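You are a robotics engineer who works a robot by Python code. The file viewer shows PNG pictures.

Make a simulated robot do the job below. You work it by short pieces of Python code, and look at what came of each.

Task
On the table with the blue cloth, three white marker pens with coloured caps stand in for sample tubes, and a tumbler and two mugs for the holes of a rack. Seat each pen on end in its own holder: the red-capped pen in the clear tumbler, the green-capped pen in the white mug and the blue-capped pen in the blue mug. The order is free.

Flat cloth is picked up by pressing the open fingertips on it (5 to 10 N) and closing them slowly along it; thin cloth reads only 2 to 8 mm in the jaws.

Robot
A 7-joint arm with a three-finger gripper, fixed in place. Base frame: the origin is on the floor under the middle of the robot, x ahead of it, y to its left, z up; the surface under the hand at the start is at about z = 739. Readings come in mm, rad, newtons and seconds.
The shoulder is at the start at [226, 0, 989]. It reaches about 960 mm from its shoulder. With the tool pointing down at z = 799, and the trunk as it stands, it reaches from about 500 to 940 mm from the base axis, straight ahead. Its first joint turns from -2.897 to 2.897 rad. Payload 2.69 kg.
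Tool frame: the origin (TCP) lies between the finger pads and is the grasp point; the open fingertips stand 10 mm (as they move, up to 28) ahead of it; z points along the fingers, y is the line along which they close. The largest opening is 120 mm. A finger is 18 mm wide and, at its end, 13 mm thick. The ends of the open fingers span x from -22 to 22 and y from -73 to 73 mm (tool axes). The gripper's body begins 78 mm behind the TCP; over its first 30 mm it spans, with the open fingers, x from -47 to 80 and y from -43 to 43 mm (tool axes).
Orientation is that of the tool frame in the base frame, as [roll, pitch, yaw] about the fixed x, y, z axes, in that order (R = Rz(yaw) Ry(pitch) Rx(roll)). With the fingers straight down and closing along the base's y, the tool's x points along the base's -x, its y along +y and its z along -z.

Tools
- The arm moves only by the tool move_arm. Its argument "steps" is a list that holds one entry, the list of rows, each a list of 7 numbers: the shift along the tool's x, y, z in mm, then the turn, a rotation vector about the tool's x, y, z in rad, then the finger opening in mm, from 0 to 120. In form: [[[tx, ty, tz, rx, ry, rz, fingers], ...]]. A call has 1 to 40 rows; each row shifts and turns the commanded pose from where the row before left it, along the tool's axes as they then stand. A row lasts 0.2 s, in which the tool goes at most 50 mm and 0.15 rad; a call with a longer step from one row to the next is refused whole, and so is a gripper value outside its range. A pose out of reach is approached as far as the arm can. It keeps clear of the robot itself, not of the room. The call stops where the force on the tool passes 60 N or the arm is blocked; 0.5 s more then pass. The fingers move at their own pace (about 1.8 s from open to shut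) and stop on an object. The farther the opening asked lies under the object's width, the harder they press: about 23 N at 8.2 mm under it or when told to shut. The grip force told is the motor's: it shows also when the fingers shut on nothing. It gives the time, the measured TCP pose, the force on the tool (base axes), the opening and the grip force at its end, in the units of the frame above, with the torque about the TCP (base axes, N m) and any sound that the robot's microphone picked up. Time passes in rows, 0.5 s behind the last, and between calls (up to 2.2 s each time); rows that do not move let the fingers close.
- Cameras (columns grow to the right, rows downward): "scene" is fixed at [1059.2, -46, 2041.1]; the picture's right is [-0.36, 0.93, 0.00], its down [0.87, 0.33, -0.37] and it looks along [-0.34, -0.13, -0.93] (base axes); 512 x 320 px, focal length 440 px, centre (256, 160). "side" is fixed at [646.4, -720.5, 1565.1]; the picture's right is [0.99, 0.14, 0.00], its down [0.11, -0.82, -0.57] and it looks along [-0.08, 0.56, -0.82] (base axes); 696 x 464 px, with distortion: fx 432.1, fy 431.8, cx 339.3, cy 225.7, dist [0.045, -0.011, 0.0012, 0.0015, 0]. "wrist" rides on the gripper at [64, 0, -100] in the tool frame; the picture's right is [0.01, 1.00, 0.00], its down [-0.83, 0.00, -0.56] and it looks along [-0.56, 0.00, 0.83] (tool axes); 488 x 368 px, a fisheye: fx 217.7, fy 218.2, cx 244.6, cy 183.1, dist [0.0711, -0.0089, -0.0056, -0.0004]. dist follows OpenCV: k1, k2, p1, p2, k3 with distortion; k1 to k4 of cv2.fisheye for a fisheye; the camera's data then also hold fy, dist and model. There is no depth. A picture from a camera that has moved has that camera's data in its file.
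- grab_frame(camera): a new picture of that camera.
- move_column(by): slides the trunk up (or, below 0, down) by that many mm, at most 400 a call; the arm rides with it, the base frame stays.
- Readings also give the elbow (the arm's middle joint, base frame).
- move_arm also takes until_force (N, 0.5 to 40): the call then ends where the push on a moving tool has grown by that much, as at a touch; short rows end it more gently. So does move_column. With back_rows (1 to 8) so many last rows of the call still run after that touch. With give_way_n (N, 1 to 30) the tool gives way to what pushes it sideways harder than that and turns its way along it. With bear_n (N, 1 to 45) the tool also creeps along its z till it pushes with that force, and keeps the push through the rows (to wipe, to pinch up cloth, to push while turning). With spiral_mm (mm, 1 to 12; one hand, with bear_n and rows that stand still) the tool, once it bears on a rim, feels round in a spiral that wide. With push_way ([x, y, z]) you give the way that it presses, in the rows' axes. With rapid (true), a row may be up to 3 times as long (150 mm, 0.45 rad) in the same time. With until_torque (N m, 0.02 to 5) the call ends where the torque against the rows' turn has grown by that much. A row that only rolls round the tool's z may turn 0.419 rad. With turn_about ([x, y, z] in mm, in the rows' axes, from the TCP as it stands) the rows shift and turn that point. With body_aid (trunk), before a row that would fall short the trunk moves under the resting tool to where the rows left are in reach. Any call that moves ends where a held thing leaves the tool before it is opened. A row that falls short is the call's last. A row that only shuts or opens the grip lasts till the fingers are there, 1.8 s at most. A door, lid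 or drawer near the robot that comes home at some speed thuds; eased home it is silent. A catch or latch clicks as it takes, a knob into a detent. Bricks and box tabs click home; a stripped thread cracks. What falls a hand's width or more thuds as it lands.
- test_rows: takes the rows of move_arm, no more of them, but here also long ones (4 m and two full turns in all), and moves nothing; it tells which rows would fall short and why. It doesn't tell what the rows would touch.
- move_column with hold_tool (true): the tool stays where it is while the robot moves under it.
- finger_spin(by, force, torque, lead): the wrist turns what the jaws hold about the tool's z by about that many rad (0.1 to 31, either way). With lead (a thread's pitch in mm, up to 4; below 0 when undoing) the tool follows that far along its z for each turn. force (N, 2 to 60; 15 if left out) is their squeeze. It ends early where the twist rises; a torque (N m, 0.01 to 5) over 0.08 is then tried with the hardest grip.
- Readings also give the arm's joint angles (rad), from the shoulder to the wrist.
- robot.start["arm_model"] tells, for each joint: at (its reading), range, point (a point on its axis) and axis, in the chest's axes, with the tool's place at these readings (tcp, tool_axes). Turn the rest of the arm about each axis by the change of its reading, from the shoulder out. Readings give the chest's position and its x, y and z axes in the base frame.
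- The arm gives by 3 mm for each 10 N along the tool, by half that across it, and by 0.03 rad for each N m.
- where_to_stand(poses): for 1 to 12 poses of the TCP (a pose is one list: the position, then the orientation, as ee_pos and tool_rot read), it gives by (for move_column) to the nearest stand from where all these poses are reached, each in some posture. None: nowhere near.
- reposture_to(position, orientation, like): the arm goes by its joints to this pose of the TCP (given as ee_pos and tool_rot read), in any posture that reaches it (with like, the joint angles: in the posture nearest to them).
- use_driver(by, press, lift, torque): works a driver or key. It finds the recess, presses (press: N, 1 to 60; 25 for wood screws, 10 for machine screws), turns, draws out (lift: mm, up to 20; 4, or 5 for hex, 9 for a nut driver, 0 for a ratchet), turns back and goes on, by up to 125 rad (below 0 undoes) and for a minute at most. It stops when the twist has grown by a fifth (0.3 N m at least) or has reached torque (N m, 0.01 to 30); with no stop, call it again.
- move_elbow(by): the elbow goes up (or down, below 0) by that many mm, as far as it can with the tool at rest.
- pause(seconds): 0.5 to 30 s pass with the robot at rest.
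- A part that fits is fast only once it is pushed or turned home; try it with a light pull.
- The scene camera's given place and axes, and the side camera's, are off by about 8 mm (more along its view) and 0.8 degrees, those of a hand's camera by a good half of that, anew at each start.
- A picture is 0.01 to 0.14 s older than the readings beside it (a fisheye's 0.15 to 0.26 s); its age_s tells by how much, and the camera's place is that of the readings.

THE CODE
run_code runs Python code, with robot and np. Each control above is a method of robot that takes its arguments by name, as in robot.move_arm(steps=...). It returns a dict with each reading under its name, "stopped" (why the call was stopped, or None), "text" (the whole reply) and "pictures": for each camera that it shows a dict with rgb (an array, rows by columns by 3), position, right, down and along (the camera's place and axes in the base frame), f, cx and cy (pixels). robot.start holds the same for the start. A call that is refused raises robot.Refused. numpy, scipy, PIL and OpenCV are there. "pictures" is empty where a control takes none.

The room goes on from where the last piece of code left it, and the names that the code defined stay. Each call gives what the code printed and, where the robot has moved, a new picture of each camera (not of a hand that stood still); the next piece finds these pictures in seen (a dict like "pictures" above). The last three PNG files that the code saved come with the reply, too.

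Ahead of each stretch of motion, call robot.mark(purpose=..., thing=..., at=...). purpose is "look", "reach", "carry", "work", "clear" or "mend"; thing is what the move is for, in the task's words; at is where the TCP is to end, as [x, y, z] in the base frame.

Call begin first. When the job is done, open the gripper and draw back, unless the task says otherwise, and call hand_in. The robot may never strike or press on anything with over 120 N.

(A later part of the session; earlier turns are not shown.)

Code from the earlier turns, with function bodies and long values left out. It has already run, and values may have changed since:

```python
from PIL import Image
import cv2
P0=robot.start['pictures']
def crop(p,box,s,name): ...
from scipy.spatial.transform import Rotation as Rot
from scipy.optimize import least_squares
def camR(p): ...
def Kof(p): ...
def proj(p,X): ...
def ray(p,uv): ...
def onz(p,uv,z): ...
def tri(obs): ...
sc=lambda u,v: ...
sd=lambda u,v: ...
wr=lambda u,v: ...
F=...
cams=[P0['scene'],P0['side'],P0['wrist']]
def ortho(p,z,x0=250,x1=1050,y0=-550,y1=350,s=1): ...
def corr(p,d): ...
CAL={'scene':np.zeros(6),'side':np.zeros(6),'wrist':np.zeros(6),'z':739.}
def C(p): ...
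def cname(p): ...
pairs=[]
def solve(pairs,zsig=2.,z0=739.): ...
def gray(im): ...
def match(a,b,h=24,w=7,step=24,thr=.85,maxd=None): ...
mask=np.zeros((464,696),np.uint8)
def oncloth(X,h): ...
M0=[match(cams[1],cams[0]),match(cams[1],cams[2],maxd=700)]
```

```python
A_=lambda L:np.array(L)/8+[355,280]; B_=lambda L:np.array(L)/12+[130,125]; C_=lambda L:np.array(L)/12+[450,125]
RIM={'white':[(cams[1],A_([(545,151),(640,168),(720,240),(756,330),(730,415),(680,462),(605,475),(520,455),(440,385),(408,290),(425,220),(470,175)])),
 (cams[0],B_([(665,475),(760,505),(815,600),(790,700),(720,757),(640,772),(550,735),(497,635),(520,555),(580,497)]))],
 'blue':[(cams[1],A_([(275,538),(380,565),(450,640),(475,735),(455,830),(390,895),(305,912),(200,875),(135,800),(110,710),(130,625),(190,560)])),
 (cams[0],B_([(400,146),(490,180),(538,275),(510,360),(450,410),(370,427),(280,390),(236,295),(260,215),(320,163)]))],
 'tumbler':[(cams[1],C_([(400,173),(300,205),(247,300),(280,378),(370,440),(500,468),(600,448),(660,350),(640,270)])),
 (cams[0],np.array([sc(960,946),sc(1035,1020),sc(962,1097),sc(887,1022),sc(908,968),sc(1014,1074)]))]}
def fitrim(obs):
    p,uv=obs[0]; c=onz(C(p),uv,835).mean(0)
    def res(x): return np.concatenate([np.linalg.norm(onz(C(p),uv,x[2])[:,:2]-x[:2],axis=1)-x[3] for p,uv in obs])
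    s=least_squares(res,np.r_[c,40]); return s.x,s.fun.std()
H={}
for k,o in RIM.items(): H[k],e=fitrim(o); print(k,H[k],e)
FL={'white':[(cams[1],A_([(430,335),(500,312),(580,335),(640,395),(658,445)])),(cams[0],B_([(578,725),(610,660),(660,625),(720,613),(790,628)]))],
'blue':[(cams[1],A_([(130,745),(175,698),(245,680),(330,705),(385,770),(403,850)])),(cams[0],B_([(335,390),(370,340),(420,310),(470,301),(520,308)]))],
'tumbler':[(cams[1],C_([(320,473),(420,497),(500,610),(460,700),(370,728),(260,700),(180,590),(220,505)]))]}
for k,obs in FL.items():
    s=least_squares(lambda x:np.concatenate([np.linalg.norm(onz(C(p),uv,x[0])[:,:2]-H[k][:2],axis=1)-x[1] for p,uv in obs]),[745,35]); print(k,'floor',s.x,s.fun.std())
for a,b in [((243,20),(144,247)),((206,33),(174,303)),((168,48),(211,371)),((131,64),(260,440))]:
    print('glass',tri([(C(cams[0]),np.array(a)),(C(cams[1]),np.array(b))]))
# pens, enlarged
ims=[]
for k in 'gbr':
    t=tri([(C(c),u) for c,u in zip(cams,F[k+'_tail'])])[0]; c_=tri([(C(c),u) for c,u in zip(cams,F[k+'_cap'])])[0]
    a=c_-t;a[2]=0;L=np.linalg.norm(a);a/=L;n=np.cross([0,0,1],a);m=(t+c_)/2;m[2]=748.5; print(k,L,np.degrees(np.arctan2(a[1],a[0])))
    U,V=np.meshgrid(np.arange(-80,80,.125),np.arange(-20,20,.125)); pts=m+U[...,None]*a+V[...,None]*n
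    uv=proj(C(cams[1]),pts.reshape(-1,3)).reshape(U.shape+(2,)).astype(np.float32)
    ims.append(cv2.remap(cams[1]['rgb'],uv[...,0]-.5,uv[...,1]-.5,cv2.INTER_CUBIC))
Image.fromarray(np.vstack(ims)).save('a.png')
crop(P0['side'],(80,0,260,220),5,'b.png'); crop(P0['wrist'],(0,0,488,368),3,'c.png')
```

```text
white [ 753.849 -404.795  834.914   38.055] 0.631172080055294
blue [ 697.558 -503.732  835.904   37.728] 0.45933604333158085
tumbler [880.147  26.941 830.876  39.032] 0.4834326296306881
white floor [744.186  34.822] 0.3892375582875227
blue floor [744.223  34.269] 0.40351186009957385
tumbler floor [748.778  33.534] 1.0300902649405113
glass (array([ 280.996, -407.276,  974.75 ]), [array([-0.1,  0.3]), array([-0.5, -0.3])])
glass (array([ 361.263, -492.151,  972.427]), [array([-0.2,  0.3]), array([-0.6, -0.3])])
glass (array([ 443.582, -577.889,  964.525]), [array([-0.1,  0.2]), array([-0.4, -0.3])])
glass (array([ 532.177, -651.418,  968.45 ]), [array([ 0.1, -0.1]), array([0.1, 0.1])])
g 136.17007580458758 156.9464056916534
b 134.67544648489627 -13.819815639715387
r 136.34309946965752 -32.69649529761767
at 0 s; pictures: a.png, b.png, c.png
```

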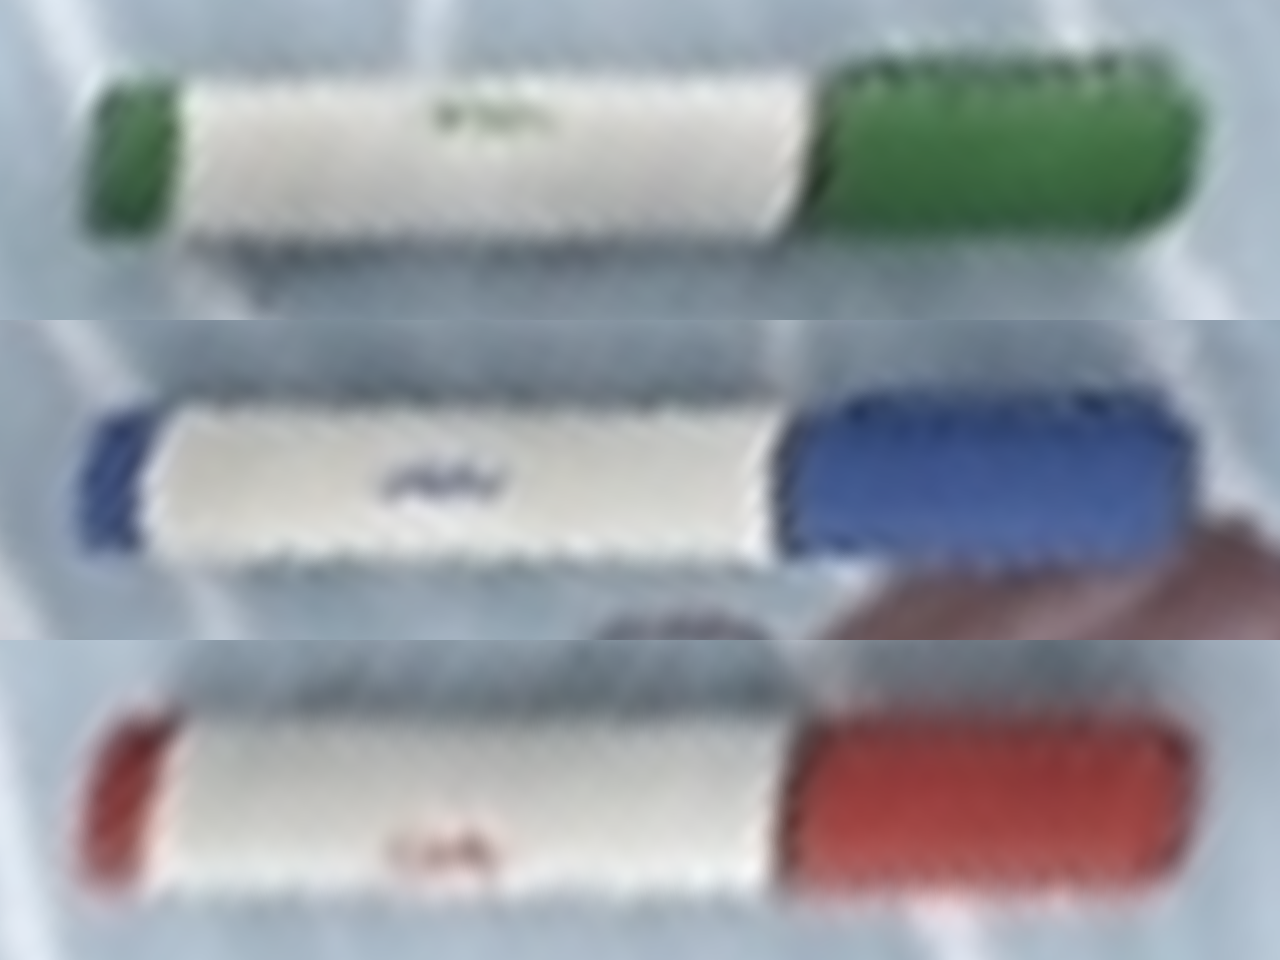

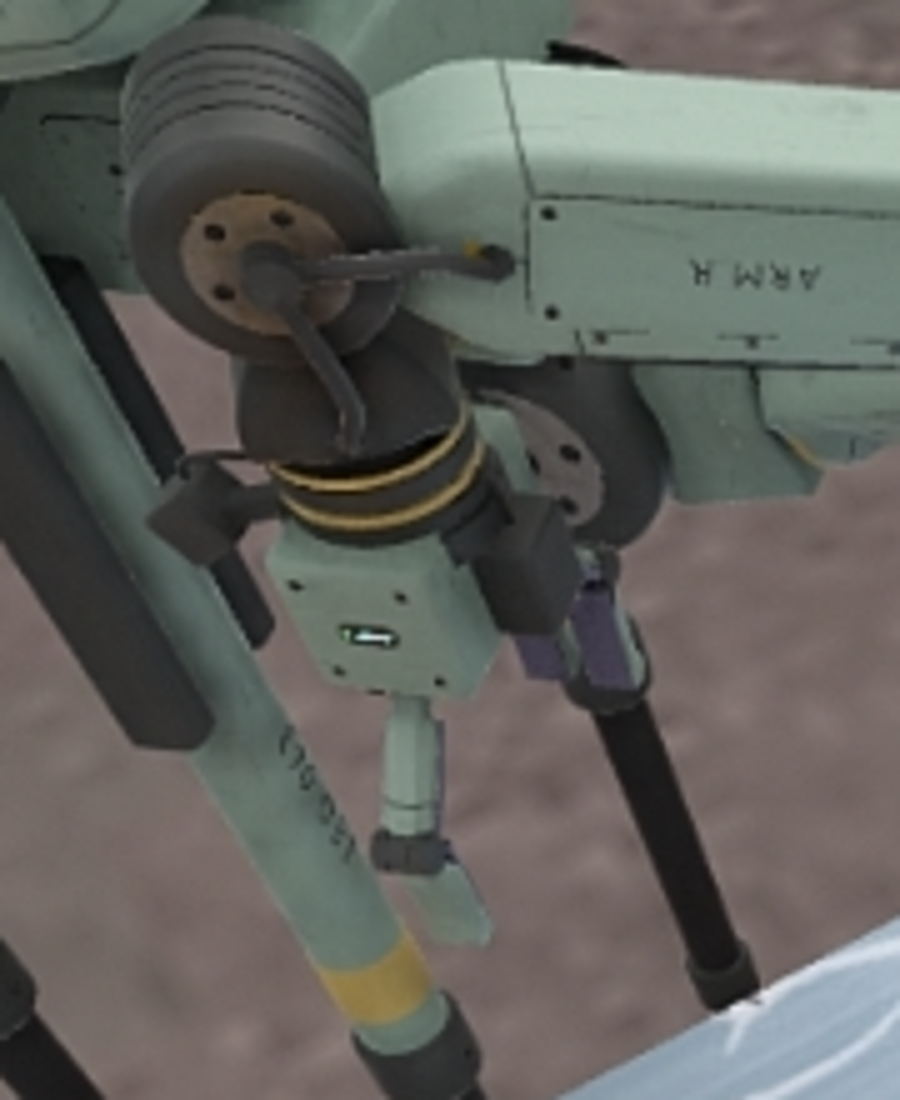

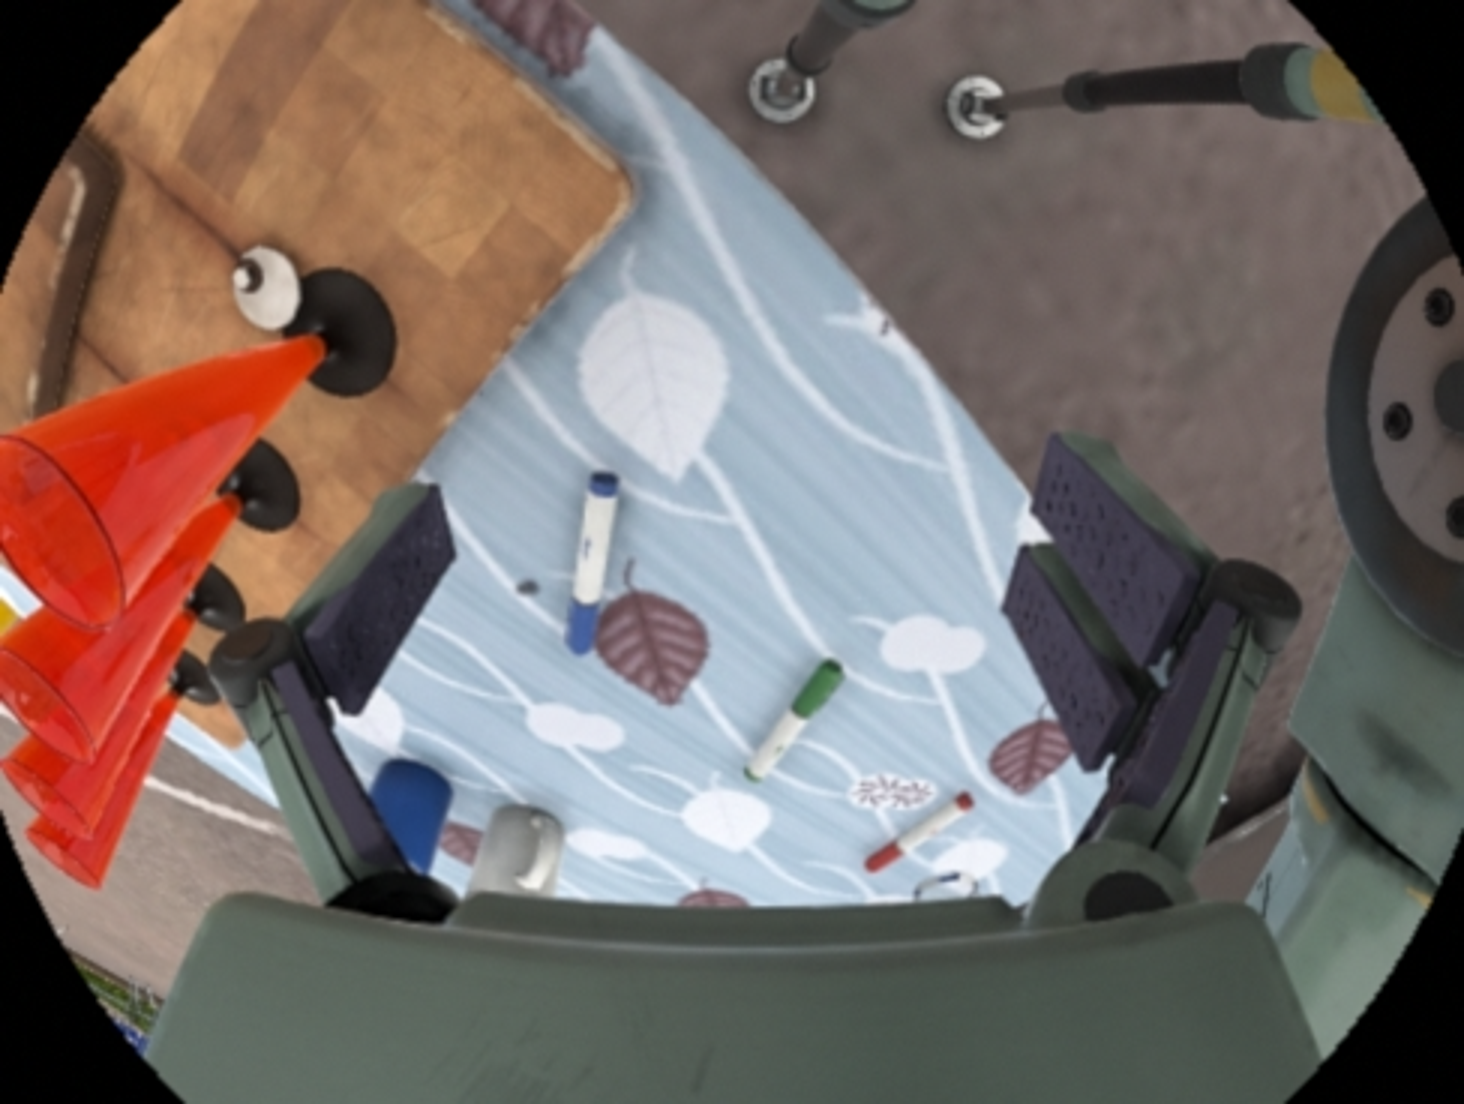

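```python
am=robot.start['arm_model']; chest=np.array(robot.start['chest position'])
AX=np.array(am['axis']);PT=np.array(am['point']);Q0=np.array(am['at']);RG=np.array(am['range'])
def fk(q,ch=chest):
    R=np.eye(3);t=np.zeros(3);pts=[]
    for i in range(7):
        pts.append(R@PT[i]+t+ch)
        Ri=Rot.from_rotvec(AX[i]/np.linalg.norm(AX[i])*(q[i]-Q0[i])).as_matrix()
        t=t+R@(PT[i]-Ri@PT[i]);R=R@Ri
    return R@np.array(am['tcp'])+t+ch,R@np.array(am['tool_axes']).T,np.array(pts)
def Rt(yaw,pitch):
    # pitch: 90 = fingers down with tool x toward yaw; 0 = fingers level toward yaw, tool x up
    y,b=np.radians([yaw,pitch]);h=np.array([np.cos(y),np.sin(y),0]);Z=np.array([0,0,1.])
    z=np.cos(b)*h-np.sin(b)*Z;x=np.sin(b)*h+np.cos(b)*Z
    return np.array([x,np.cross(z,x),z]).T
def ik(p,R,q):
    def res(x):
        a,b,_=fk(x); return np.r_[(a-p),300*Rot.from_matrix(b@R.T).as_rotvec(),3*(x-q)]
    s=least_squares(res,np.clip(q,RG[:,0]+1e-3,RG[:,1]-1e-3),bounds=(RG[:,0],RG[:,1])); return s.x,np.linalg.norm(s.fun[:6])
def pose(r): return np.array(r['ee_pos']),Rot.from_euler('xyz',r['tool_rot']).as_matrix()
from scipy.interpolate import PchipInterpolator
def path(W,step=40,ang=.13,ease=True):
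    # W rows: x,y,z,yaw,pitch,opening; smooth curve, evenly timed
    W=np.array(W,float); d=np.diff(W,axis=0)
    c=np.maximum(np.linalg.norm(d[:,:3],axis=1)/step,np.radians(np.hypot(d[:,3],d[:,4]))/ang)+1e-3
    s=np.r_[0,np.cumsum(c)]; f=PchipInterpolator(s,W); u=np.linspace(0,s[-1],600);V=f(u);d=np.diff(V,axis=0)
    c=np.r_[0,np.cumsum(np.maximum(np.linalg.norm(d[:,:3],axis=1)/step,np.radians(np.hypot(d[:,3],d[:,4]))/ang)+1e-9)]
    n=int(np.ceil(c[-1]+(1 if ease else 0))); w=np.ones(n)
    if ease and n>2: w[0]=w[-1]=.5
    return f(np.interp(np.cumsum(w)/w.sum()*c[-1],c,u))
def torows(p,R,V):
    rows=[]
    for v in V:
        R2=Rt(v[3],v[4]); rows.append([float(a) for a in np.r_[R.T@(v[:3]-p),Rot.from_matrix(R.T@R2).as_rotvec(),v[5]]]); p,R=v[:3],R2
    return rows
p0,R0=pose(robot.start)
for X in [[64,0,-100],[0,0,0],[0,-60,10],[-47,0,-78],[-47,-43,-78],[0,0,-165],[0,0,-235]]: print(X,(proj(C(cams[1]),p0+R0@X)[0]-[80,0])*5)
W=[[273,-208.5,973,180,90,120],[548,-149,880,157,90,55],[548,-149,768,157,90,55],[548,-149,860,157,90,0],[754,-405,990,315,15,0],[754,-405,860,315,15,0],[700,-350,920,315,20,50],[487,-309,880,346,90,50],[487,-309,768,346,90,50],[487,-309,860,346,90,0],[697,-503,990,305,15,0],[697,-503,860,305,15,0],[650,-440,950,305,25,50],[788,-58,900,327,90,50],[788,-58,768,327,90,50],[788,-58,900,327,90,50],[880,27,990,360,15,0],[880,27,860,360,15,0]]
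q=Q0.copy()
for i in range(len(W)-1):
    V=path(W[i:i+2]); em=0
    for v in V: q,e=ik(v[:3],Rt(v[3],v[4]),q); em=max(em,e)
    print(W[i+1],len(V),q.round(2),round(em,1),fk(q)[2][3].round(0))
V=np.vstack([path(W[i:i+2],step=150,ang=.45,ease=False) for i in range(9)])
print(len(V)); print(robot.test_rows(steps=[torows(p0,R0,V)]))
```

```text
[64, 0, -100] [232.094 550.232]
[0, 0, 0] [510.362 779.872]
[0, -60, 10] [461.175 920.727]
[-47, 0, -78] [573.774 634.521]
[-47, -43, -78] [530.885 725.002]
[0, 0, -165] [344.499 404.616]
[0, 0, -235] [250.238 192.46 ]
[548, -149, 880, 157, 90, 55] 9 [-0.6   1.44  1.11  2.24  1.38  2.01  1.89] 0.0 [540. 176. 957.]
[548, -149, 768, 157, 90, 55] 4 [-0.69  1.28  1.39  2.31  1.67  1.89  1.96] 0.0 [516. 194. 892.]
[548, -149, 860, 157, 90, 0] 4 [-0.62  1.42  1.16  2.26  1.43  1.98  1.9 ] 0.0 [537. 181. 947.]
[754, -405, 990, 315, 15, 0] 25 [-0.3   1.2   1.14  2.01  2.64  1.1  -0.76] 0.0 [562.  69. 873.]
[754, -405, 860, 315, 15, 0] 5 [-0.33  0.8   1.19  2.01  2.86  0.97 -0.54] 2.0 [490.  56. 747.]
[700, -350, 920, 315, 20, 50] 4 [-0.41  0.89  1.12  2.26  2.69  1.28 -0.57] 0.0 [504.  85. 773.]
[487, -309, 880, 346, 90, 50] 12 [-0.1   1.45  1.14  2.09  1.46  2.01 -1.75] 0.0 [587.   2. 960.]
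[487, -309, 768, 346, 90, 50] 4 [-0.17  1.29  1.37  2.15  1.7   1.88 -1.69] 0.0 [575.  25. 897.]
[487, -309, 860, 346, 90, 0] 4 [-0.11  1.42  1.18  2.11  1.5   1.98 -1.74] 0.0 [586.   7. 949.]
[697, -503, 990, 305, 15, 0] 13 [-0.18  1.44  1.31  1.93  2.59  0.93 -0.97] 0.0 [585.  30. 950.]
[697, -503, 860, 305, 15, 0] 5 [-0.2   1.04  1.36  1.93  2.86  0.87 -0.8 ] 0.3 [541.  27. 811.]
[650, -440, 950, 305, 25, 50] 4 [-0.26  1.26  1.21  2.15  2.46  1.22 -0.79] 0.0 [570.  56. 890.]
[788, -58, 900, 327, 90, 50] 12 [-0.58  1.54  1.15  1.46  1.65  1.99 -0.28] 0.0 [546. 169. 992.]
[788, -58, 768, 327, 90, 50] 5 [-0.64  1.35  1.3   1.55  1.81  1.83 -0.27] 0.0 [531. 182. 919.]
[788, -58, 900, 327, 90, 50] 5 [-0.58  1.54  1.15  1.46  1.65  1.99 -0.28] 0.0 [546. 169. 992.]
[880, 27, 990, 360, 15, 0] 13 [-0.95  1.15  1.1   2.06  2.75  1.24 -0.79] 0.0 [448. 253. 856.]
[880, 27, 860, 360, 15, 0] 5 [-1.11  1.19  1.47  2.04  2.86  1.   -1.03] 20.4 [406. 285. 858.]
18
{'stopped': None, 'text': 'every row is in reach', 'every row is in reach': '', 'pictures': {}}
at 0 s; pictures: scene, wrist, side
```

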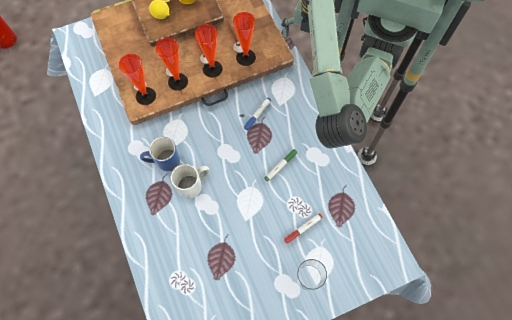

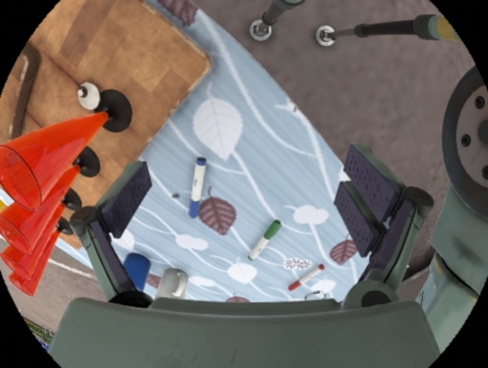

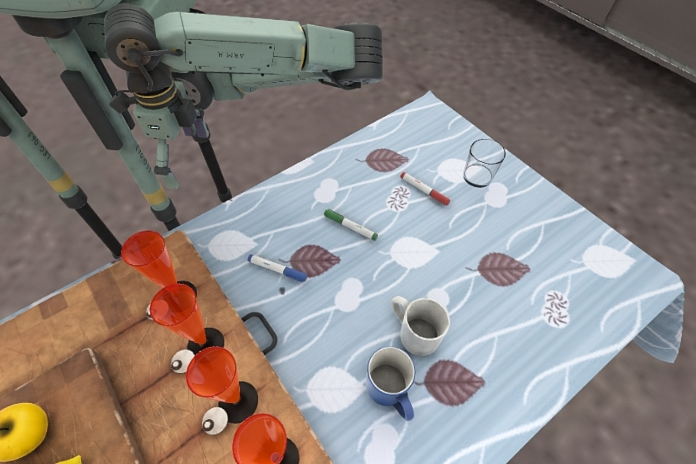

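```python
def ikel(p,R,q,ez):
    def res(x):
        a,b,P=fk(x); return np.r_[(a-p),300*Rot.from_matrix(b@R.T).as_rotvec(),P[3][2]-ez]
    s=least_squares(res,q); return s.x,np.linalg.norm(s.fun)
qq=np.array([-0.3,1.2,1.14,2.01,2.4,1.1,-0.76])
for k,yaws in [('white',[270,285,300,315]),('blue',[285,300,315]),('tumbler',[300,315,327,345])]:
    for y in yaws:
        for pit in (15,20):
            q,e=ikel(np.r_[H[k][:2],868],Rt(y,pit),qq,950); print(k,y,pit,q.round(2),round(e,1),fk(q)[2][3].round(0),fk(q)[2][5].round(0))
```

```text
white 270 15 [-0.47  1.47  1.62  1.57  0.57  0.5   1.18] 0.0 [562. 128. 950.] [ 754. -177.  929.]
white 270 20 [-0.45  1.46  1.56  1.57  0.81  0.57  0.95] 0.0 [564. 124. 950.] [ 754. -184.  949.]
white 285 15 [-0.52  1.47  1.64  1.78  1.5   0.22  0.19] 0.0 [554. 147. 950.] [ 695. -185.  929.]
white 285 20 [-0.51  1.47  1.59  1.78  1.57  0.36  0.11] 0.0 [556. 142. 950.] [ 697. -191.  949.]
white 300 15 [-0.51  1.47  1.66  1.93  2.73  0.44 -1.09] 0.0 [556. 143. 950.] [ 640. -208.  929.]
white 300 20 [-0.5   1.47  1.6   1.92  2.47  0.52 -0.86] 0.0 [558. 138. 950.] [ 643. -213.  949.]
white 315 15 [-0.43  1.47  1.67  2.02  2.96  0.83 -1.39] 0.0 [567. 116. 950.] [ 593. -244.  929.]
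white 315 20 [-0.42  1.47  1.61  2.    2.78  0.86 -1.24] 0.0 [568. 112. 950.] [ 597. -248.  949.]
blue 285 15 [-0.3   1.47  1.64  1.8   2.4   0.29 -0.74] 0.0 [579.  72. 950.] [ 639. -284.  929.]
blue 285 20 [-0.29  1.47  1.59  1.79  2.15  0.4  -0.51] 0.0 [580.  66. 950.] [ 640. -290.  949.]
blue 300 15 [-0.25  1.47  1.66  1.91  2.88  0.64 -1.29] 0.0 [582.  54. 950.] [ 584. -307.  929.]
blue 300 20 [-0.24  1.47  1.6   1.89  2.68  0.69 -1.11] 0.0 [583.  49. 950.] [ 587. -312.  949.]
blue 315 15 [-0.14  1.47  1.66  1.94  2.99  1.03 -1.46] 0.0 [586.  15. 950.] [ 537. -343.  929.]
blue 315 20 [-0.13  1.47  1.6   1.92  2.84  1.05 -1.35] 0.0 [586.  12. 950.] [ 541. -347.  949.]
tumbler 300 15 [-1.12  1.47  1.61  1.44  3.58 -0.74 -1.79] 0.0 [415. 306. 950.] [767. 224. 929.]
tumbler 300 20 [-1.11  1.46  1.55  1.44  0.62  0.78  1.19] 0.0 [418. 304. 950.] [770. 218. 949.]
tumbler 315 15 [-1.21  1.47  1.63  1.69  0.74  0.37  0.98] 0.0 [384. 322. 950.] [719. 188. 929.]
tumbler 315 20 [-1.2   1.46  1.58  1.69  1.    0.46  0.73] 0.0 [389. 320. 950.] [724. 183. 949.]
tumbler 327 15 [-1.24  1.47  1.65  1.85  1.83  0.22 -0.15] 0.0 [374. 327. 950.] [689. 151. 929.]
tumbler 327 20 [-1.23  1.47  1.59  1.84  1.77  0.36 -0.1 ] 0.0 [379. 325. 950.] [695. 147. 949.]
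tumbler 345 15 [-1.21  1.47  1.67  2.01  2.86  0.58 -1.24] 0.0 [387. 321. 950.] [661.  86. 929.]
tumbler 345 20 [-1.19  1.47  1.61  1.99  2.63  0.64 -1.04] 0.0 [391. 319. 950.] [666.  84. 949.]
at 0 s; pictures: none, as the robot has not moved
```

```python
cur=np.array([273,-208.5,973.3,180,90,120.]); last=robot.start; LOG=[]
def show(r):
    print({k:r.get(k) for k in ['stopped','time_s','ee_pos','force','moment','gripper_width','grip_force','joint angles','elbow','chest position']})
    p,R=pose(r); print('err',p-cur[:3],np.degrees(Rot.from_matrix(Rt(cur[3],cur[4]).T@R).as_rotvec()))
    ex=[k for k in r if k not in robot.start and k!='pictures']
    if ex: print({k:r[k] for k in ex})
def plan(W,**kw):
    V=path([cur]+[list(w) for w in W],**kw); return V,torows(cur[:3],Rt(cur[3],cur[4]),V)
def go(W,step=40,ang=.13,ease=True,**kw):
    global cur,last
    V,rows=plan(W,step=step,ang=ang,ease=ease)
    t=robot.test_rows(steps=[rows])
    if 'every row is in reach' not in t['text']: print(t['text']); raise RuntimeError('reach')
    last=robot.move_arm(steps=[rows],**kw); cur=V[-1].copy(); LOG.append(last); show(last); return last
robot.mark(purpose='reach',thing='green-capped pen',at=[539,-145,769])
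go([[440,-168,915,166,92,75],[542,-146.5,825,157,94,50]]);
```

```text
{'stopped': None, 'time_s': 2.5, 'ee_pos': [542.7, -145.9, 824.3], 'force': [-0.4, 0.2, -0.6], 'moment': [0.01, -0.02, 0.01], 'gripper_width': 50.5, 'grip_force': 0.2, 'joint angles': [-0.744, 1.599, 1.358, 2.358, 1.464, 1.676, 1.923], 'elbow': [516.6, 215.6, 1006.6], 'chest position': [126.4, -0.7, 988.6]}
err [ 0.7  0.6 -0.7] [ 0.088 -0.011 -0.048]
{"joints allow a turn about the tool's z of": [1.047, -5.061]}
at 2 s; pictures: scene, wrist, side
```

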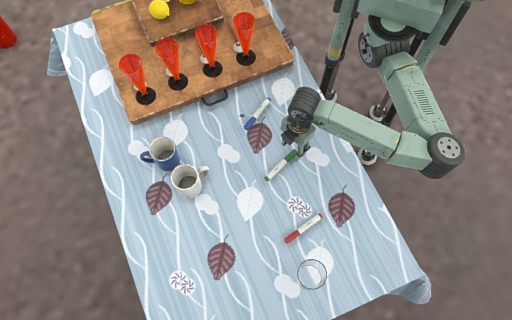

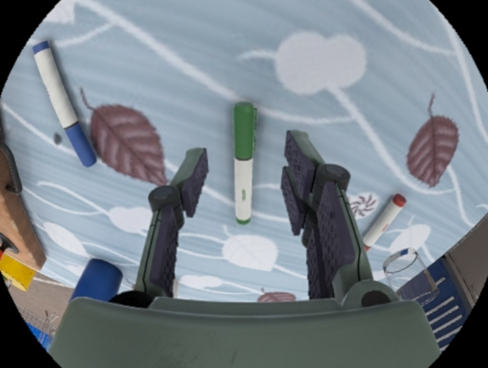

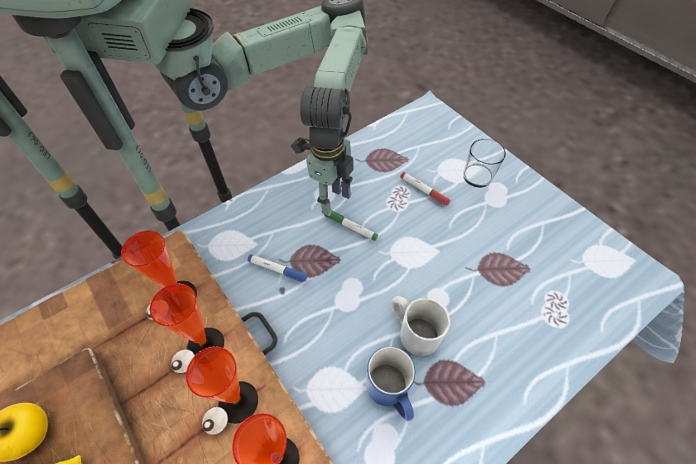

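```python
W1=seen['wrist']; S1=dict(seen)
m=match(cams[1],W1,maxd=420); M0.append(m); solve(M0)
def penview(p,k,z=749.3):
    t=tri([(C(c),u) for c,u in zip(cams,F[k+'_tail'])])[0]; c_=tri([(C(c),u) for c,u in zip(cams,F[k+'_cap'])])[0]
    a=c_-t;a[2]=0;L=np.linalg.norm(a);a/=L;n=np.cross([0,0,1],a);m=(t+c_)/2;m[2]=z; print(k,t,c_,L,np.degrees(np.arctan2(a[1],a[0])))
    U,V=np.meshgrid(np.arange(-80,80,.125),np.arange(-20,20,.125)); pts=m+U[...,None]*a+V[...,None]*n
    uv=proj(C(p),pts.reshape(-1,3)).reshape(U.shape+(2,)).astype(np.float32)
    im=cv2.remap(p['rgb'],uv[...,0]-.5,uv[...,1]-.5,cv2.INTER_CUBIC); im[160,::4]=255,0,255; return im,m,a,n
im,m,a,n=penview(W1,'g'); Image.fromarray(im).save('a.png'); print(m,a,n)
crop(W1,(150,80,350,250),6,'b.png'); crop(seen['side'],(280,130,390,250),9,'c.png')
```

```text
53 matches, mean [ 2.616 -1.071  0.   ] sd [0.573 0.535 0.   ]
rms 0.21600391181199918 545
{'scene': array([-7.771,  3.205,  2.475, -0.002, -0.013, -0.001]), 'side': array([-6.064,  1.399, -5.882, -0.009, -0.004, -0.002]), 'wrist': array([-4.248, -1.25 , -2.605, -0.003, -0.004, -0.003]), 'z': np.float64(739.8701406146436)}
sd [3.605 3.317 4.067 0.002 0.002 0.003 1.58  2.037 2.196 0.001 0.002 0.002 1.692 1.805 2.011 0.001 0.002 0.002 1.697]
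g [ 648.315 -197.272  750.053] [ 522.966 -143.793  748.849] 136.2798504695829 156.89505637028805
[ 585.64  -170.533  749.3  ] [-0.92   0.392  0.   ] [-0.392 -0.92   0.   ]
at 2 s; pictures: a.png, b.png, c.png
```

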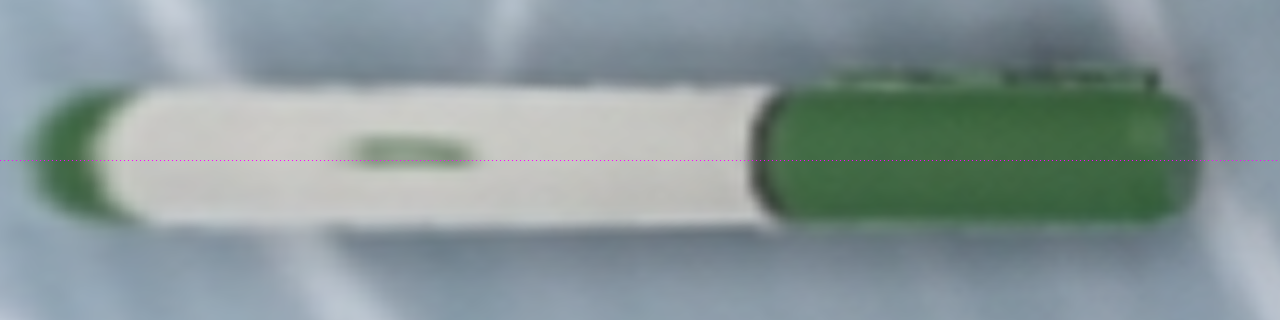

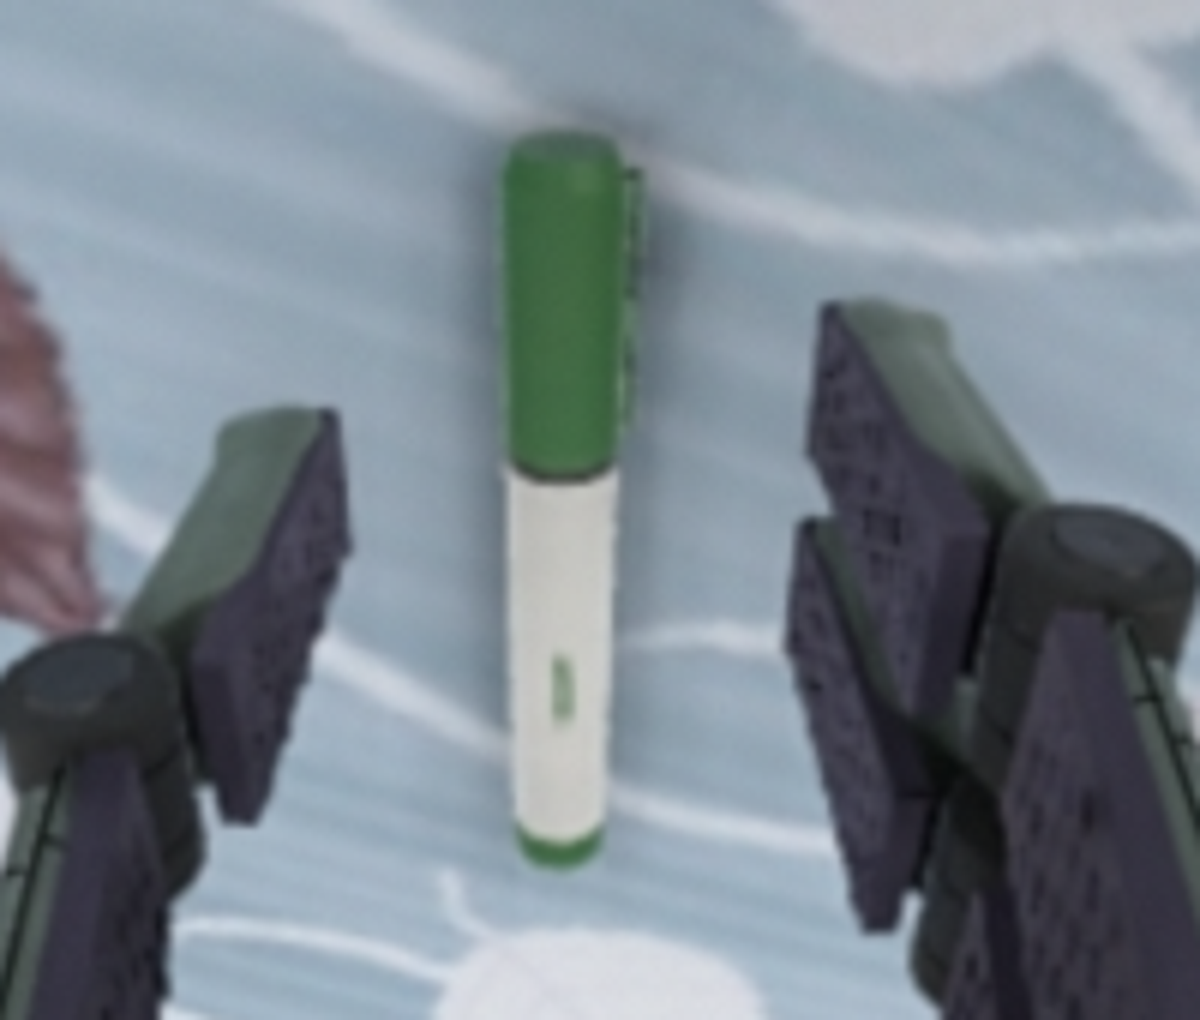

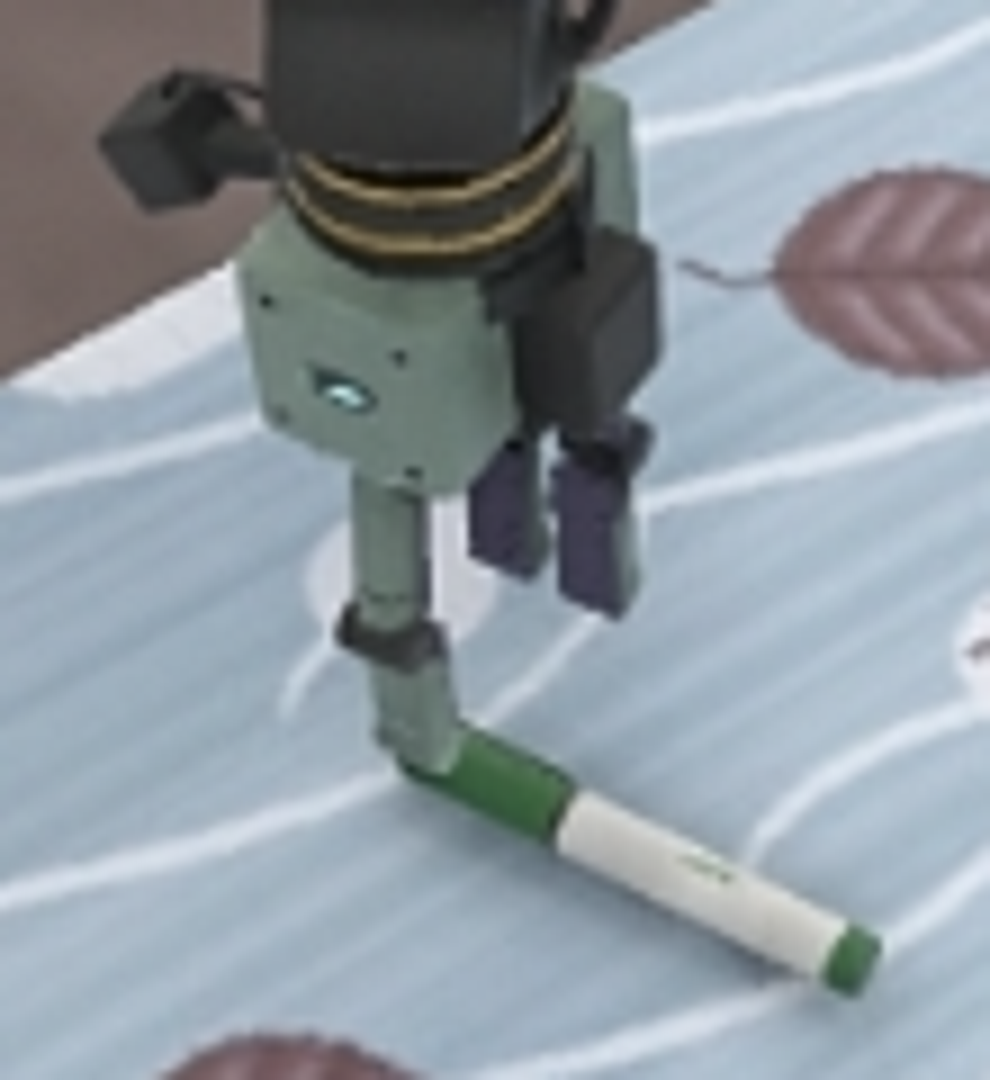

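```python
p1,R1=pose(last)
TP=[(W1,p1,R1,np.array([(9,-25.25),(-9,-25.25),(22,25.25),(4,25.25),(-4,25.25),(-22,25.25)]),None,np.array([(338,410),(352,550),(820,303),(805,455),(798,522),(783,648)])/6+[150,80]),
(cams[2],p0,R0,np.array([(9,-60),(-9,-60),(22,60),(4,60),(-4,60),(-22,60)]),10,np.array([(439,486),(456,556),(1054,436),(1030,511),(1022,547),(1002,610)])/3),
(S1['side'],p1,R1,np.array([(22,25.25),(4,25.25),(-4,25.25),(-22,25.25)]),None,np.array([(470,555),(525,578),(560,595),(618,617)])/9+[280,130])]
def solve2(pairs,zsig=2.,z0=739.):
    wp=[i for i,pp in enumerate(pairs) if cname(pp[2])=='wrist']
    def res(x,pr=False):
        D={'scene':x[:6],'side':x[6:12],'wrist':x[12:18]}; r=[]; E=x[20:].reshape(-1,6)
        for i,(a,ua,b,ub,dz,s) in enumerate(pairs):
            X=onz(corr(a,D[cname(a)]),ua,x[18]+dz); d=D[cname(b)]+(E[wp.index(i)] if i in wp else 0); r.append(((proj(corr(b,d),X)-ub)/s).ravel())
        for pic,p,R,xy,z,uv in TP:
            X=p+np.c_[xy,np.full(len(xy),x[19] if z is None else z)]@R.T; e=proj(corr(pic,D[cname(pic)]),X)-uv; r.append(e.ravel()/.7)
            if pr: print(e.T)
        r=np.concatenate(r); r=np.sign(r)*np.sqrt(2*4*(np.sqrt(1+r*r/4)-1))
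        s1=np.array([5,5,9,.009,.009,.009])
        return np.r_[r,x[:6]/s1,x[6:12]/s1,x[12:18]/(s1*.55),(x[18]-z0)/zsig,(E/[.7,.7,.7,.002,.002,.002]).ravel()]
    x0=np.r_[CAL['scene'],CAL['side'],CAL['wrist'],CAL['z'],26,np.zeros(6*len(wp))]
    s=least_squares(res,x0,x_scale=np.r_[[5,5,5,.01,.01,.01]*3,1,1,[1,1,1,.002,.002,.002]*len(wp)]); x=s.x; res(x,True)
    CAL.update(scene=x[:6],side=x[6:12],wrist=x[12:18],z=x[18]); print(CAL,'tip',x[19]); print(x[20:].reshape(-1,6))
    print('sd',np.sqrt(np.diag(np.linalg.inv(s.jac.T@s.jac)))[:20])
solve2(M0)
im,m,a,n=penview(W1,'g',CAL['z']+9); Image.fromarray(im).save('a.png'); print(m,a,n)
```

```text
[[ 0.3    0.015 -0.026 -0.256 -0.284 -0.388]
 [-0.134  0.425 -0.358  0.175 -0.407  0.386]]
[[ 0.28   0.808 -0.6    0.4    0.004  0.016]
 [-0.378  0.986 -1.232  0.578 -0.562  0.573]]
[[-0.466  0.161 -0.705 -0.283]
 [-0.124  0.191 -0.41   0.069]]
{'scene': array([-3.766,  4.07 ,  5.029, -0.002, -0.012, -0.006]), 'side': array([-4.379, -0.184, -0.798, -0.009, -0.006, -0.005]), 'wrist': array([-0.981, -4.114, -1.45 , -0.001, -0.002, -0.007]), 'z': np.float64(737.0654441035483)} tip 27.08837467650239
[[ 0.058  0.344  0.08  -0.001 -0.001  0.   ]
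 [-0.323 -0.491 -0.676  0.002  0.    -0.   ]]
sd [3.437 3.207 3.253 0.002 0.002 0.002 1.997 1.215 2.233 0.001 0.002 0.002 0.318 0.293 0.395 0.002 0.002 0.002 0.799 0.518]
g [ 646.903 -192.268  746.479] [ 521.232 -139.243  745.327] 136.39967733171778 157.1235116436489
[ 584.068 -165.756  746.065] [-0.921  0.389  0.   ] [-0.389 -0.921  0.   ]
at 2 s; pictures: a.png
```

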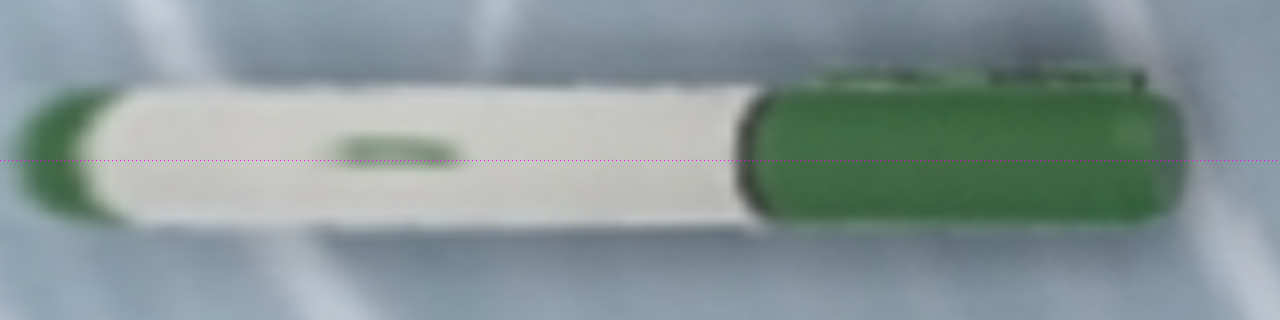

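```python
robot.mark(purpose='reach',thing='green-capped pen',at=[537.6,-145.2,768])
r=go([[537.6,-145.2,768.3,157.1,92,38]],step=10,until_force=5)
def grip(w,n=1):
    global last
    last=robot.move_arm(steps=[[[0,0,0,0,0,0,w]]*n]); cur[5]=w; LOG.append(last); show(last); return last
if r['stopped'] is None: grip(8,2)
```

```text
{'stopped': None, 'time_s': 5.2, 'ee_pos': [540.2, -144.3, 769.9], 'force': [-0.5, -0.4, 0.6], 'moment': [-0.01, -0.04, -0.03], 'gripper_width': 38.7, 'grip_force': 0.4, 'joint angles': [-0.75, 1.541, 1.51, 2.374, 1.587, 1.62, 1.923], 'elbow': [513.3, 221.0, 982.8], 'chest position': [126.3, -0.6, 988.7]}
err [2.6 0.9 1.6] [ 0.025 -0.349  0.052]
{"joints allow a turn about the tool's z of": [1.047, -4.887]}
{'stopped': None, 'time_s': 6.2, 'ee_pos': [540.2, -144.3, 769.9], 'force': [-0.5, -0.2, -0.2], 'moment': [-0.03, -0.01, 0.0], 'gripper_width': 20.0, 'grip_force': 22.6, 'joint angles': [-0.752, 1.539, 1.508, 2.368, 1.58, 1.618, 1.929], 'elbow': [513.4, 221.7, 979.8], 'chest position': [126.4, -0.7, 988.6]}
err [2.6 0.9 1.6] [ 0.38  -0.12   0.053]
{'mean force': [-0.01, 0.06, 0.26], "joints allow a turn about the tool's z of": [1.047, -4.887]}
at 6 s; pictures: scene, wrist, side
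```

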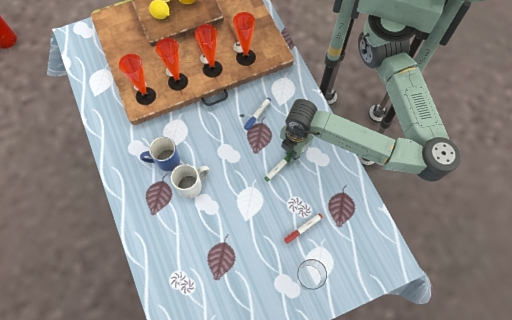

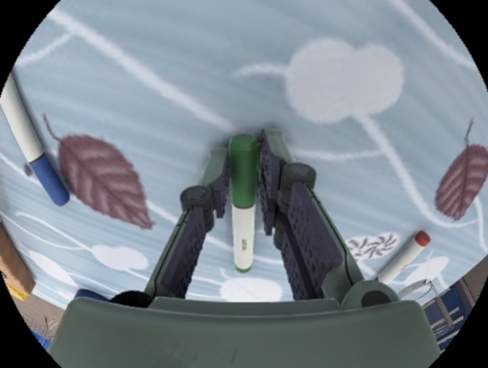

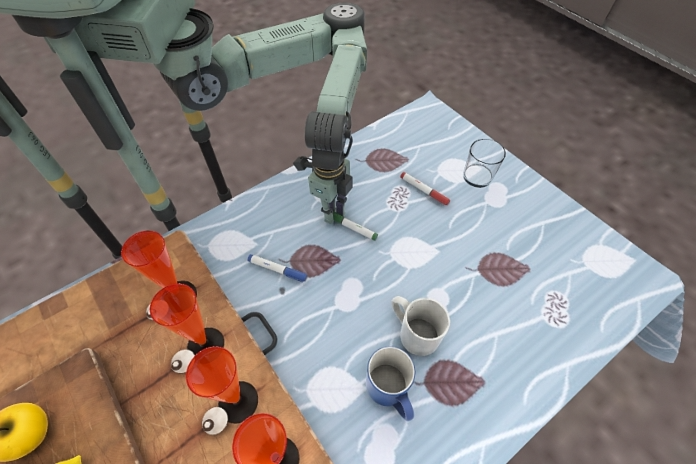

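```python
W2=seen['wrist']; p2,R2=pose(last)
m_=match(cams[1],W2,maxd=330)
if m_: M0.append(m_)
solve2(M0)
im,m,a,n=penview(W2,'g',CAL['z']+8.8); Image.fromarray(im).save('a.png'); print(m,a,n)
crop(W2,(170,110,330,290),6,'b.png'); crop(seen['side'],(290,160,390,250),10,'c.png')
for k,o in RIM.items(): H[k],e=fitrim(o); print(k,H[k],e)
print('tail in tool',R2.T@(m-70*a-p2),'cap',R2.T@(m+66*a-p2))
def sim(W,**kw):
    V,rows=plan(W,**kw); q=np.array(last['joint angles']); print(len(V),robot.test_rows(steps=[rows])['text'])
    for v in V:
        q,e=ikel(v[:3],Rt(v[3],v[4]),q,990); print(v.round(0),q.round(2),round(e,1),'wrist',fk(q)[2][5].round(0),'tail',(v[:3]+Rt(v[3],v[4])@[-118,0,20]).round(0))
sim([[548,-150,830,160,88,8],[670,-270,950,225,55,8],[750,-392,985,290,18,8]])
```

```text
35 matches, mean [0.243 0.049 0.   ] sd [0.495 0.906 0.   ]
[[ 0.254 -0.021 -0.008 -0.239 -0.268 -0.372]
 [-0.132  0.439 -0.369  0.184 -0.392  0.411]]
[[ 0.229  0.768 -0.564  0.431  0.031  0.039]
 [-0.406  0.959 -1.262  0.561 -0.576  0.566]]
[[-0.404  0.227 -0.637 -0.212]
 [-0.067  0.249 -0.352  0.129]]
{'scene': array([-3.572,  3.948,  5.555, -0.002, -0.012, -0.005]), 'side': array([-4.799, -0.317, -0.466, -0.009, -0.006, -0.005]), 'wrist': array([-0.914, -4.151, -1.397, -0.002, -0.002, -0.007]), 'z': np.float64(737.4533294300824)} tip 27.024961794109075
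[[ 0.042  0.38   0.037 -0.001 -0.001  0.   ]
 [-0.449 -0.366 -0.973  0.002  0.001 -0.   ]
 [ 0.129 -0.103  0.509 -0.    -0.001 -0.   ]]
sd [3.388 3.19  3.143 0.002 0.002 0.002 1.835 1.139 2.182 0.001 0.002 0.002 0.285 0.27  0.388 0.001 0.002 0.002 0.67  0.512]
g [ 646.697 -192.327  746.842] [ 521.103 -139.327  745.663] 136.31896949605505 157.12054332204946
[ 583.9   -165.827  746.253] [-0.921  0.389  0.   ] [-0.389 -0.921  0.   ]
white [ 752.033 -405.033  833.173   38.074] 0.586842617750185
blue [ 695.949 -504.163  834.139   37.749] 0.4469025772836033
tumbler [877.295  27.111 829.21   39.041] 0.4688667090564145
tail in tool [-117.679   -2.508   28.036] cap [18.228 -2.714 23.007]
23 every row is in reach
[ 540. -146.  788.  158.   91.    8.] [-0.74  1.56  1.46  2.35  1.51  1.65  1.92] 0.0 wrist [ 537. -145. 1023.] tail [ 650. -191.  770.]
[ 547. -149.  826.  160.   88.    8.] [-0.69  1.55  1.34  2.27  1.41  1.77  1.9 ] 0.0 wrist [ 553. -151. 1061.] tail [ 657. -190.  803.]
[ 561. -159.  857.  165.   84.    8.] [-0.61  1.55  1.26  2.14  1.32  1.87  1.83] 0.0 wrist [ 585. -165. 1091.] tail [ 672. -189.  825.]
[ 575. -170.  877.  171.   80.    8.] [-0.55  1.54  1.22  2.02  1.27  1.93  1.75] 0.0 wrist [ 614. -176. 1109.] tail [ 686. -187.  838.]
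[ 588. -182.  892.  178.   77.    8.] [-0.5   1.54  1.19  1.91  1.23  1.97  1.66] 0.0 wrist [ 641. -184. 1121.] tail [ 698. -186.  846.]
[ 601. -194.  904.  184.   74.    8.] [-0.45  1.54  1.17  1.82  1.2   1.98  1.58] 0.0 wrist [ 666. -189. 1130.] tail [ 708. -186.  852.]
[ 613. -206.  914.  191.   71.    8.] [-0.42  1.54  1.15  1.73  1.18  1.99  1.5 ] 0.0 wrist [ 688. -192. 1137.] tail [ 716. -187.  857.]
[ 625. -219.  923.  197.   68.    8.] [-0.39  1.53  1.14  1.65  1.16  1.98  1.42] 0.0 wrist [ 709. -192. 1141.] tail [ 722. -188.  860.]
[ 636. -231.  931.  204.   65.    8.] [-0.37  1.53  1.12  1.58  1.14  1.96  1.34] 0.0 wrist [ 727. -190. 1144.] tail [ 726. -191.  863.]
[ 647. -243.  937.  211.   62.    8.] [-0.35  1.53  1.12  1.52  1.12  1.92  1.26] 0.0 wrist [ 742. -187. 1145.] tail [ 729. -195.  864.]
[ 658. -256.  943.  217.   59.    8.] [-0.35  1.53  1.11  1.48  1.1   1.87  1.18] 0.0 wrist [ 755. -182. 1145.] tail [ 730. -201.  865.]
[ 668. -268.  949.  224.   56.    8.] [-0.35  1.53  1.11  1.45  1.08  1.8   1.11] 0.0 wrist [ 764. -176. 1143.] tail [ 730. -208.  866.]
[ 678. -280.  954.  230.   52.    8.] [-0.36  1.53  1.12  1.43  1.06  1.72  1.03] 0.0 wrist [ 770. -169. 1140.] tail [ 729. -217.  866.]
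[ 687. -291.  959.  237.   49.    8.] [-0.38  1.53  1.13  1.44  1.04  1.62  0.96] 0.0 wrist [ 772. -162. 1136.] tail [ 728. -228.  867.]
[ 696. -303.  964.  243.   45.    8.] [-0.4   1.54  1.15  1.46  1.02  1.51  0.89] 0.0 wrist [ 771. -156. 1131.] tail [ 727. -241.  867.]
[ 704. -315.  969.  249.   42.    8.] [-0.43  1.54  1.17  1.49  1.01  1.39  0.82] 0.0 wrist [ 767. -151. 1125.] tail [ 727. -256.  867.]
[ 712. -327.  973.  256.   38.    8.] [-0.46  1.54  1.2   1.53  1.01  1.26  0.74] 0.0 wrist [ 759. -148. 1118.] tail [ 727. -272.  868.]
[ 720. -339.  977.  262.   35.    8.] [-0.49  1.54  1.23  1.59  1.03  1.11  0.66] 0.0 wrist [ 748. -147. 1110.] tail [ 727. -289.  868.]
[ 728. -351.  980.  268.   31.    8.] [-0.51  1.55  1.26  1.65  1.08  0.97  0.55] 0.0 wrist [ 734. -149. 1101.] tail [ 729. -307.  868.]
[ 735. -363.  982.  274.   27.    8.] [-0.53  1.55  1.29  1.71  1.17  0.82  0.42] 0.0 wrist [ 719. -154. 1090.] tail [ 732. -326.  868.]
[ 741. -374.  984.  281.   24.    8.] [-0.54  1.55  1.33  1.77  1.32  0.67  0.24] 0.0 wrist [ 701. -162. 1078.] tail [ 736. -346.  868.]
[ 747. -386.  985.  287.   20.    8.] [-0.54  1.56  1.36  1.83  1.56  0.55 -0.03] 0.0 wrist [ 683. -174. 1065.] tail [ 741. -366.  867.]
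[ 750. -392.  985.  290.   18.    8.] [-0.53  1.56  1.38  1.86  1.74  0.51 -0.21] 0.0 wrist [ 673. -182. 1058.] tail [ 744. -376.  867.]
at 6 s; pictures: scene, wrist, side, a.png, b.png, c.png
```

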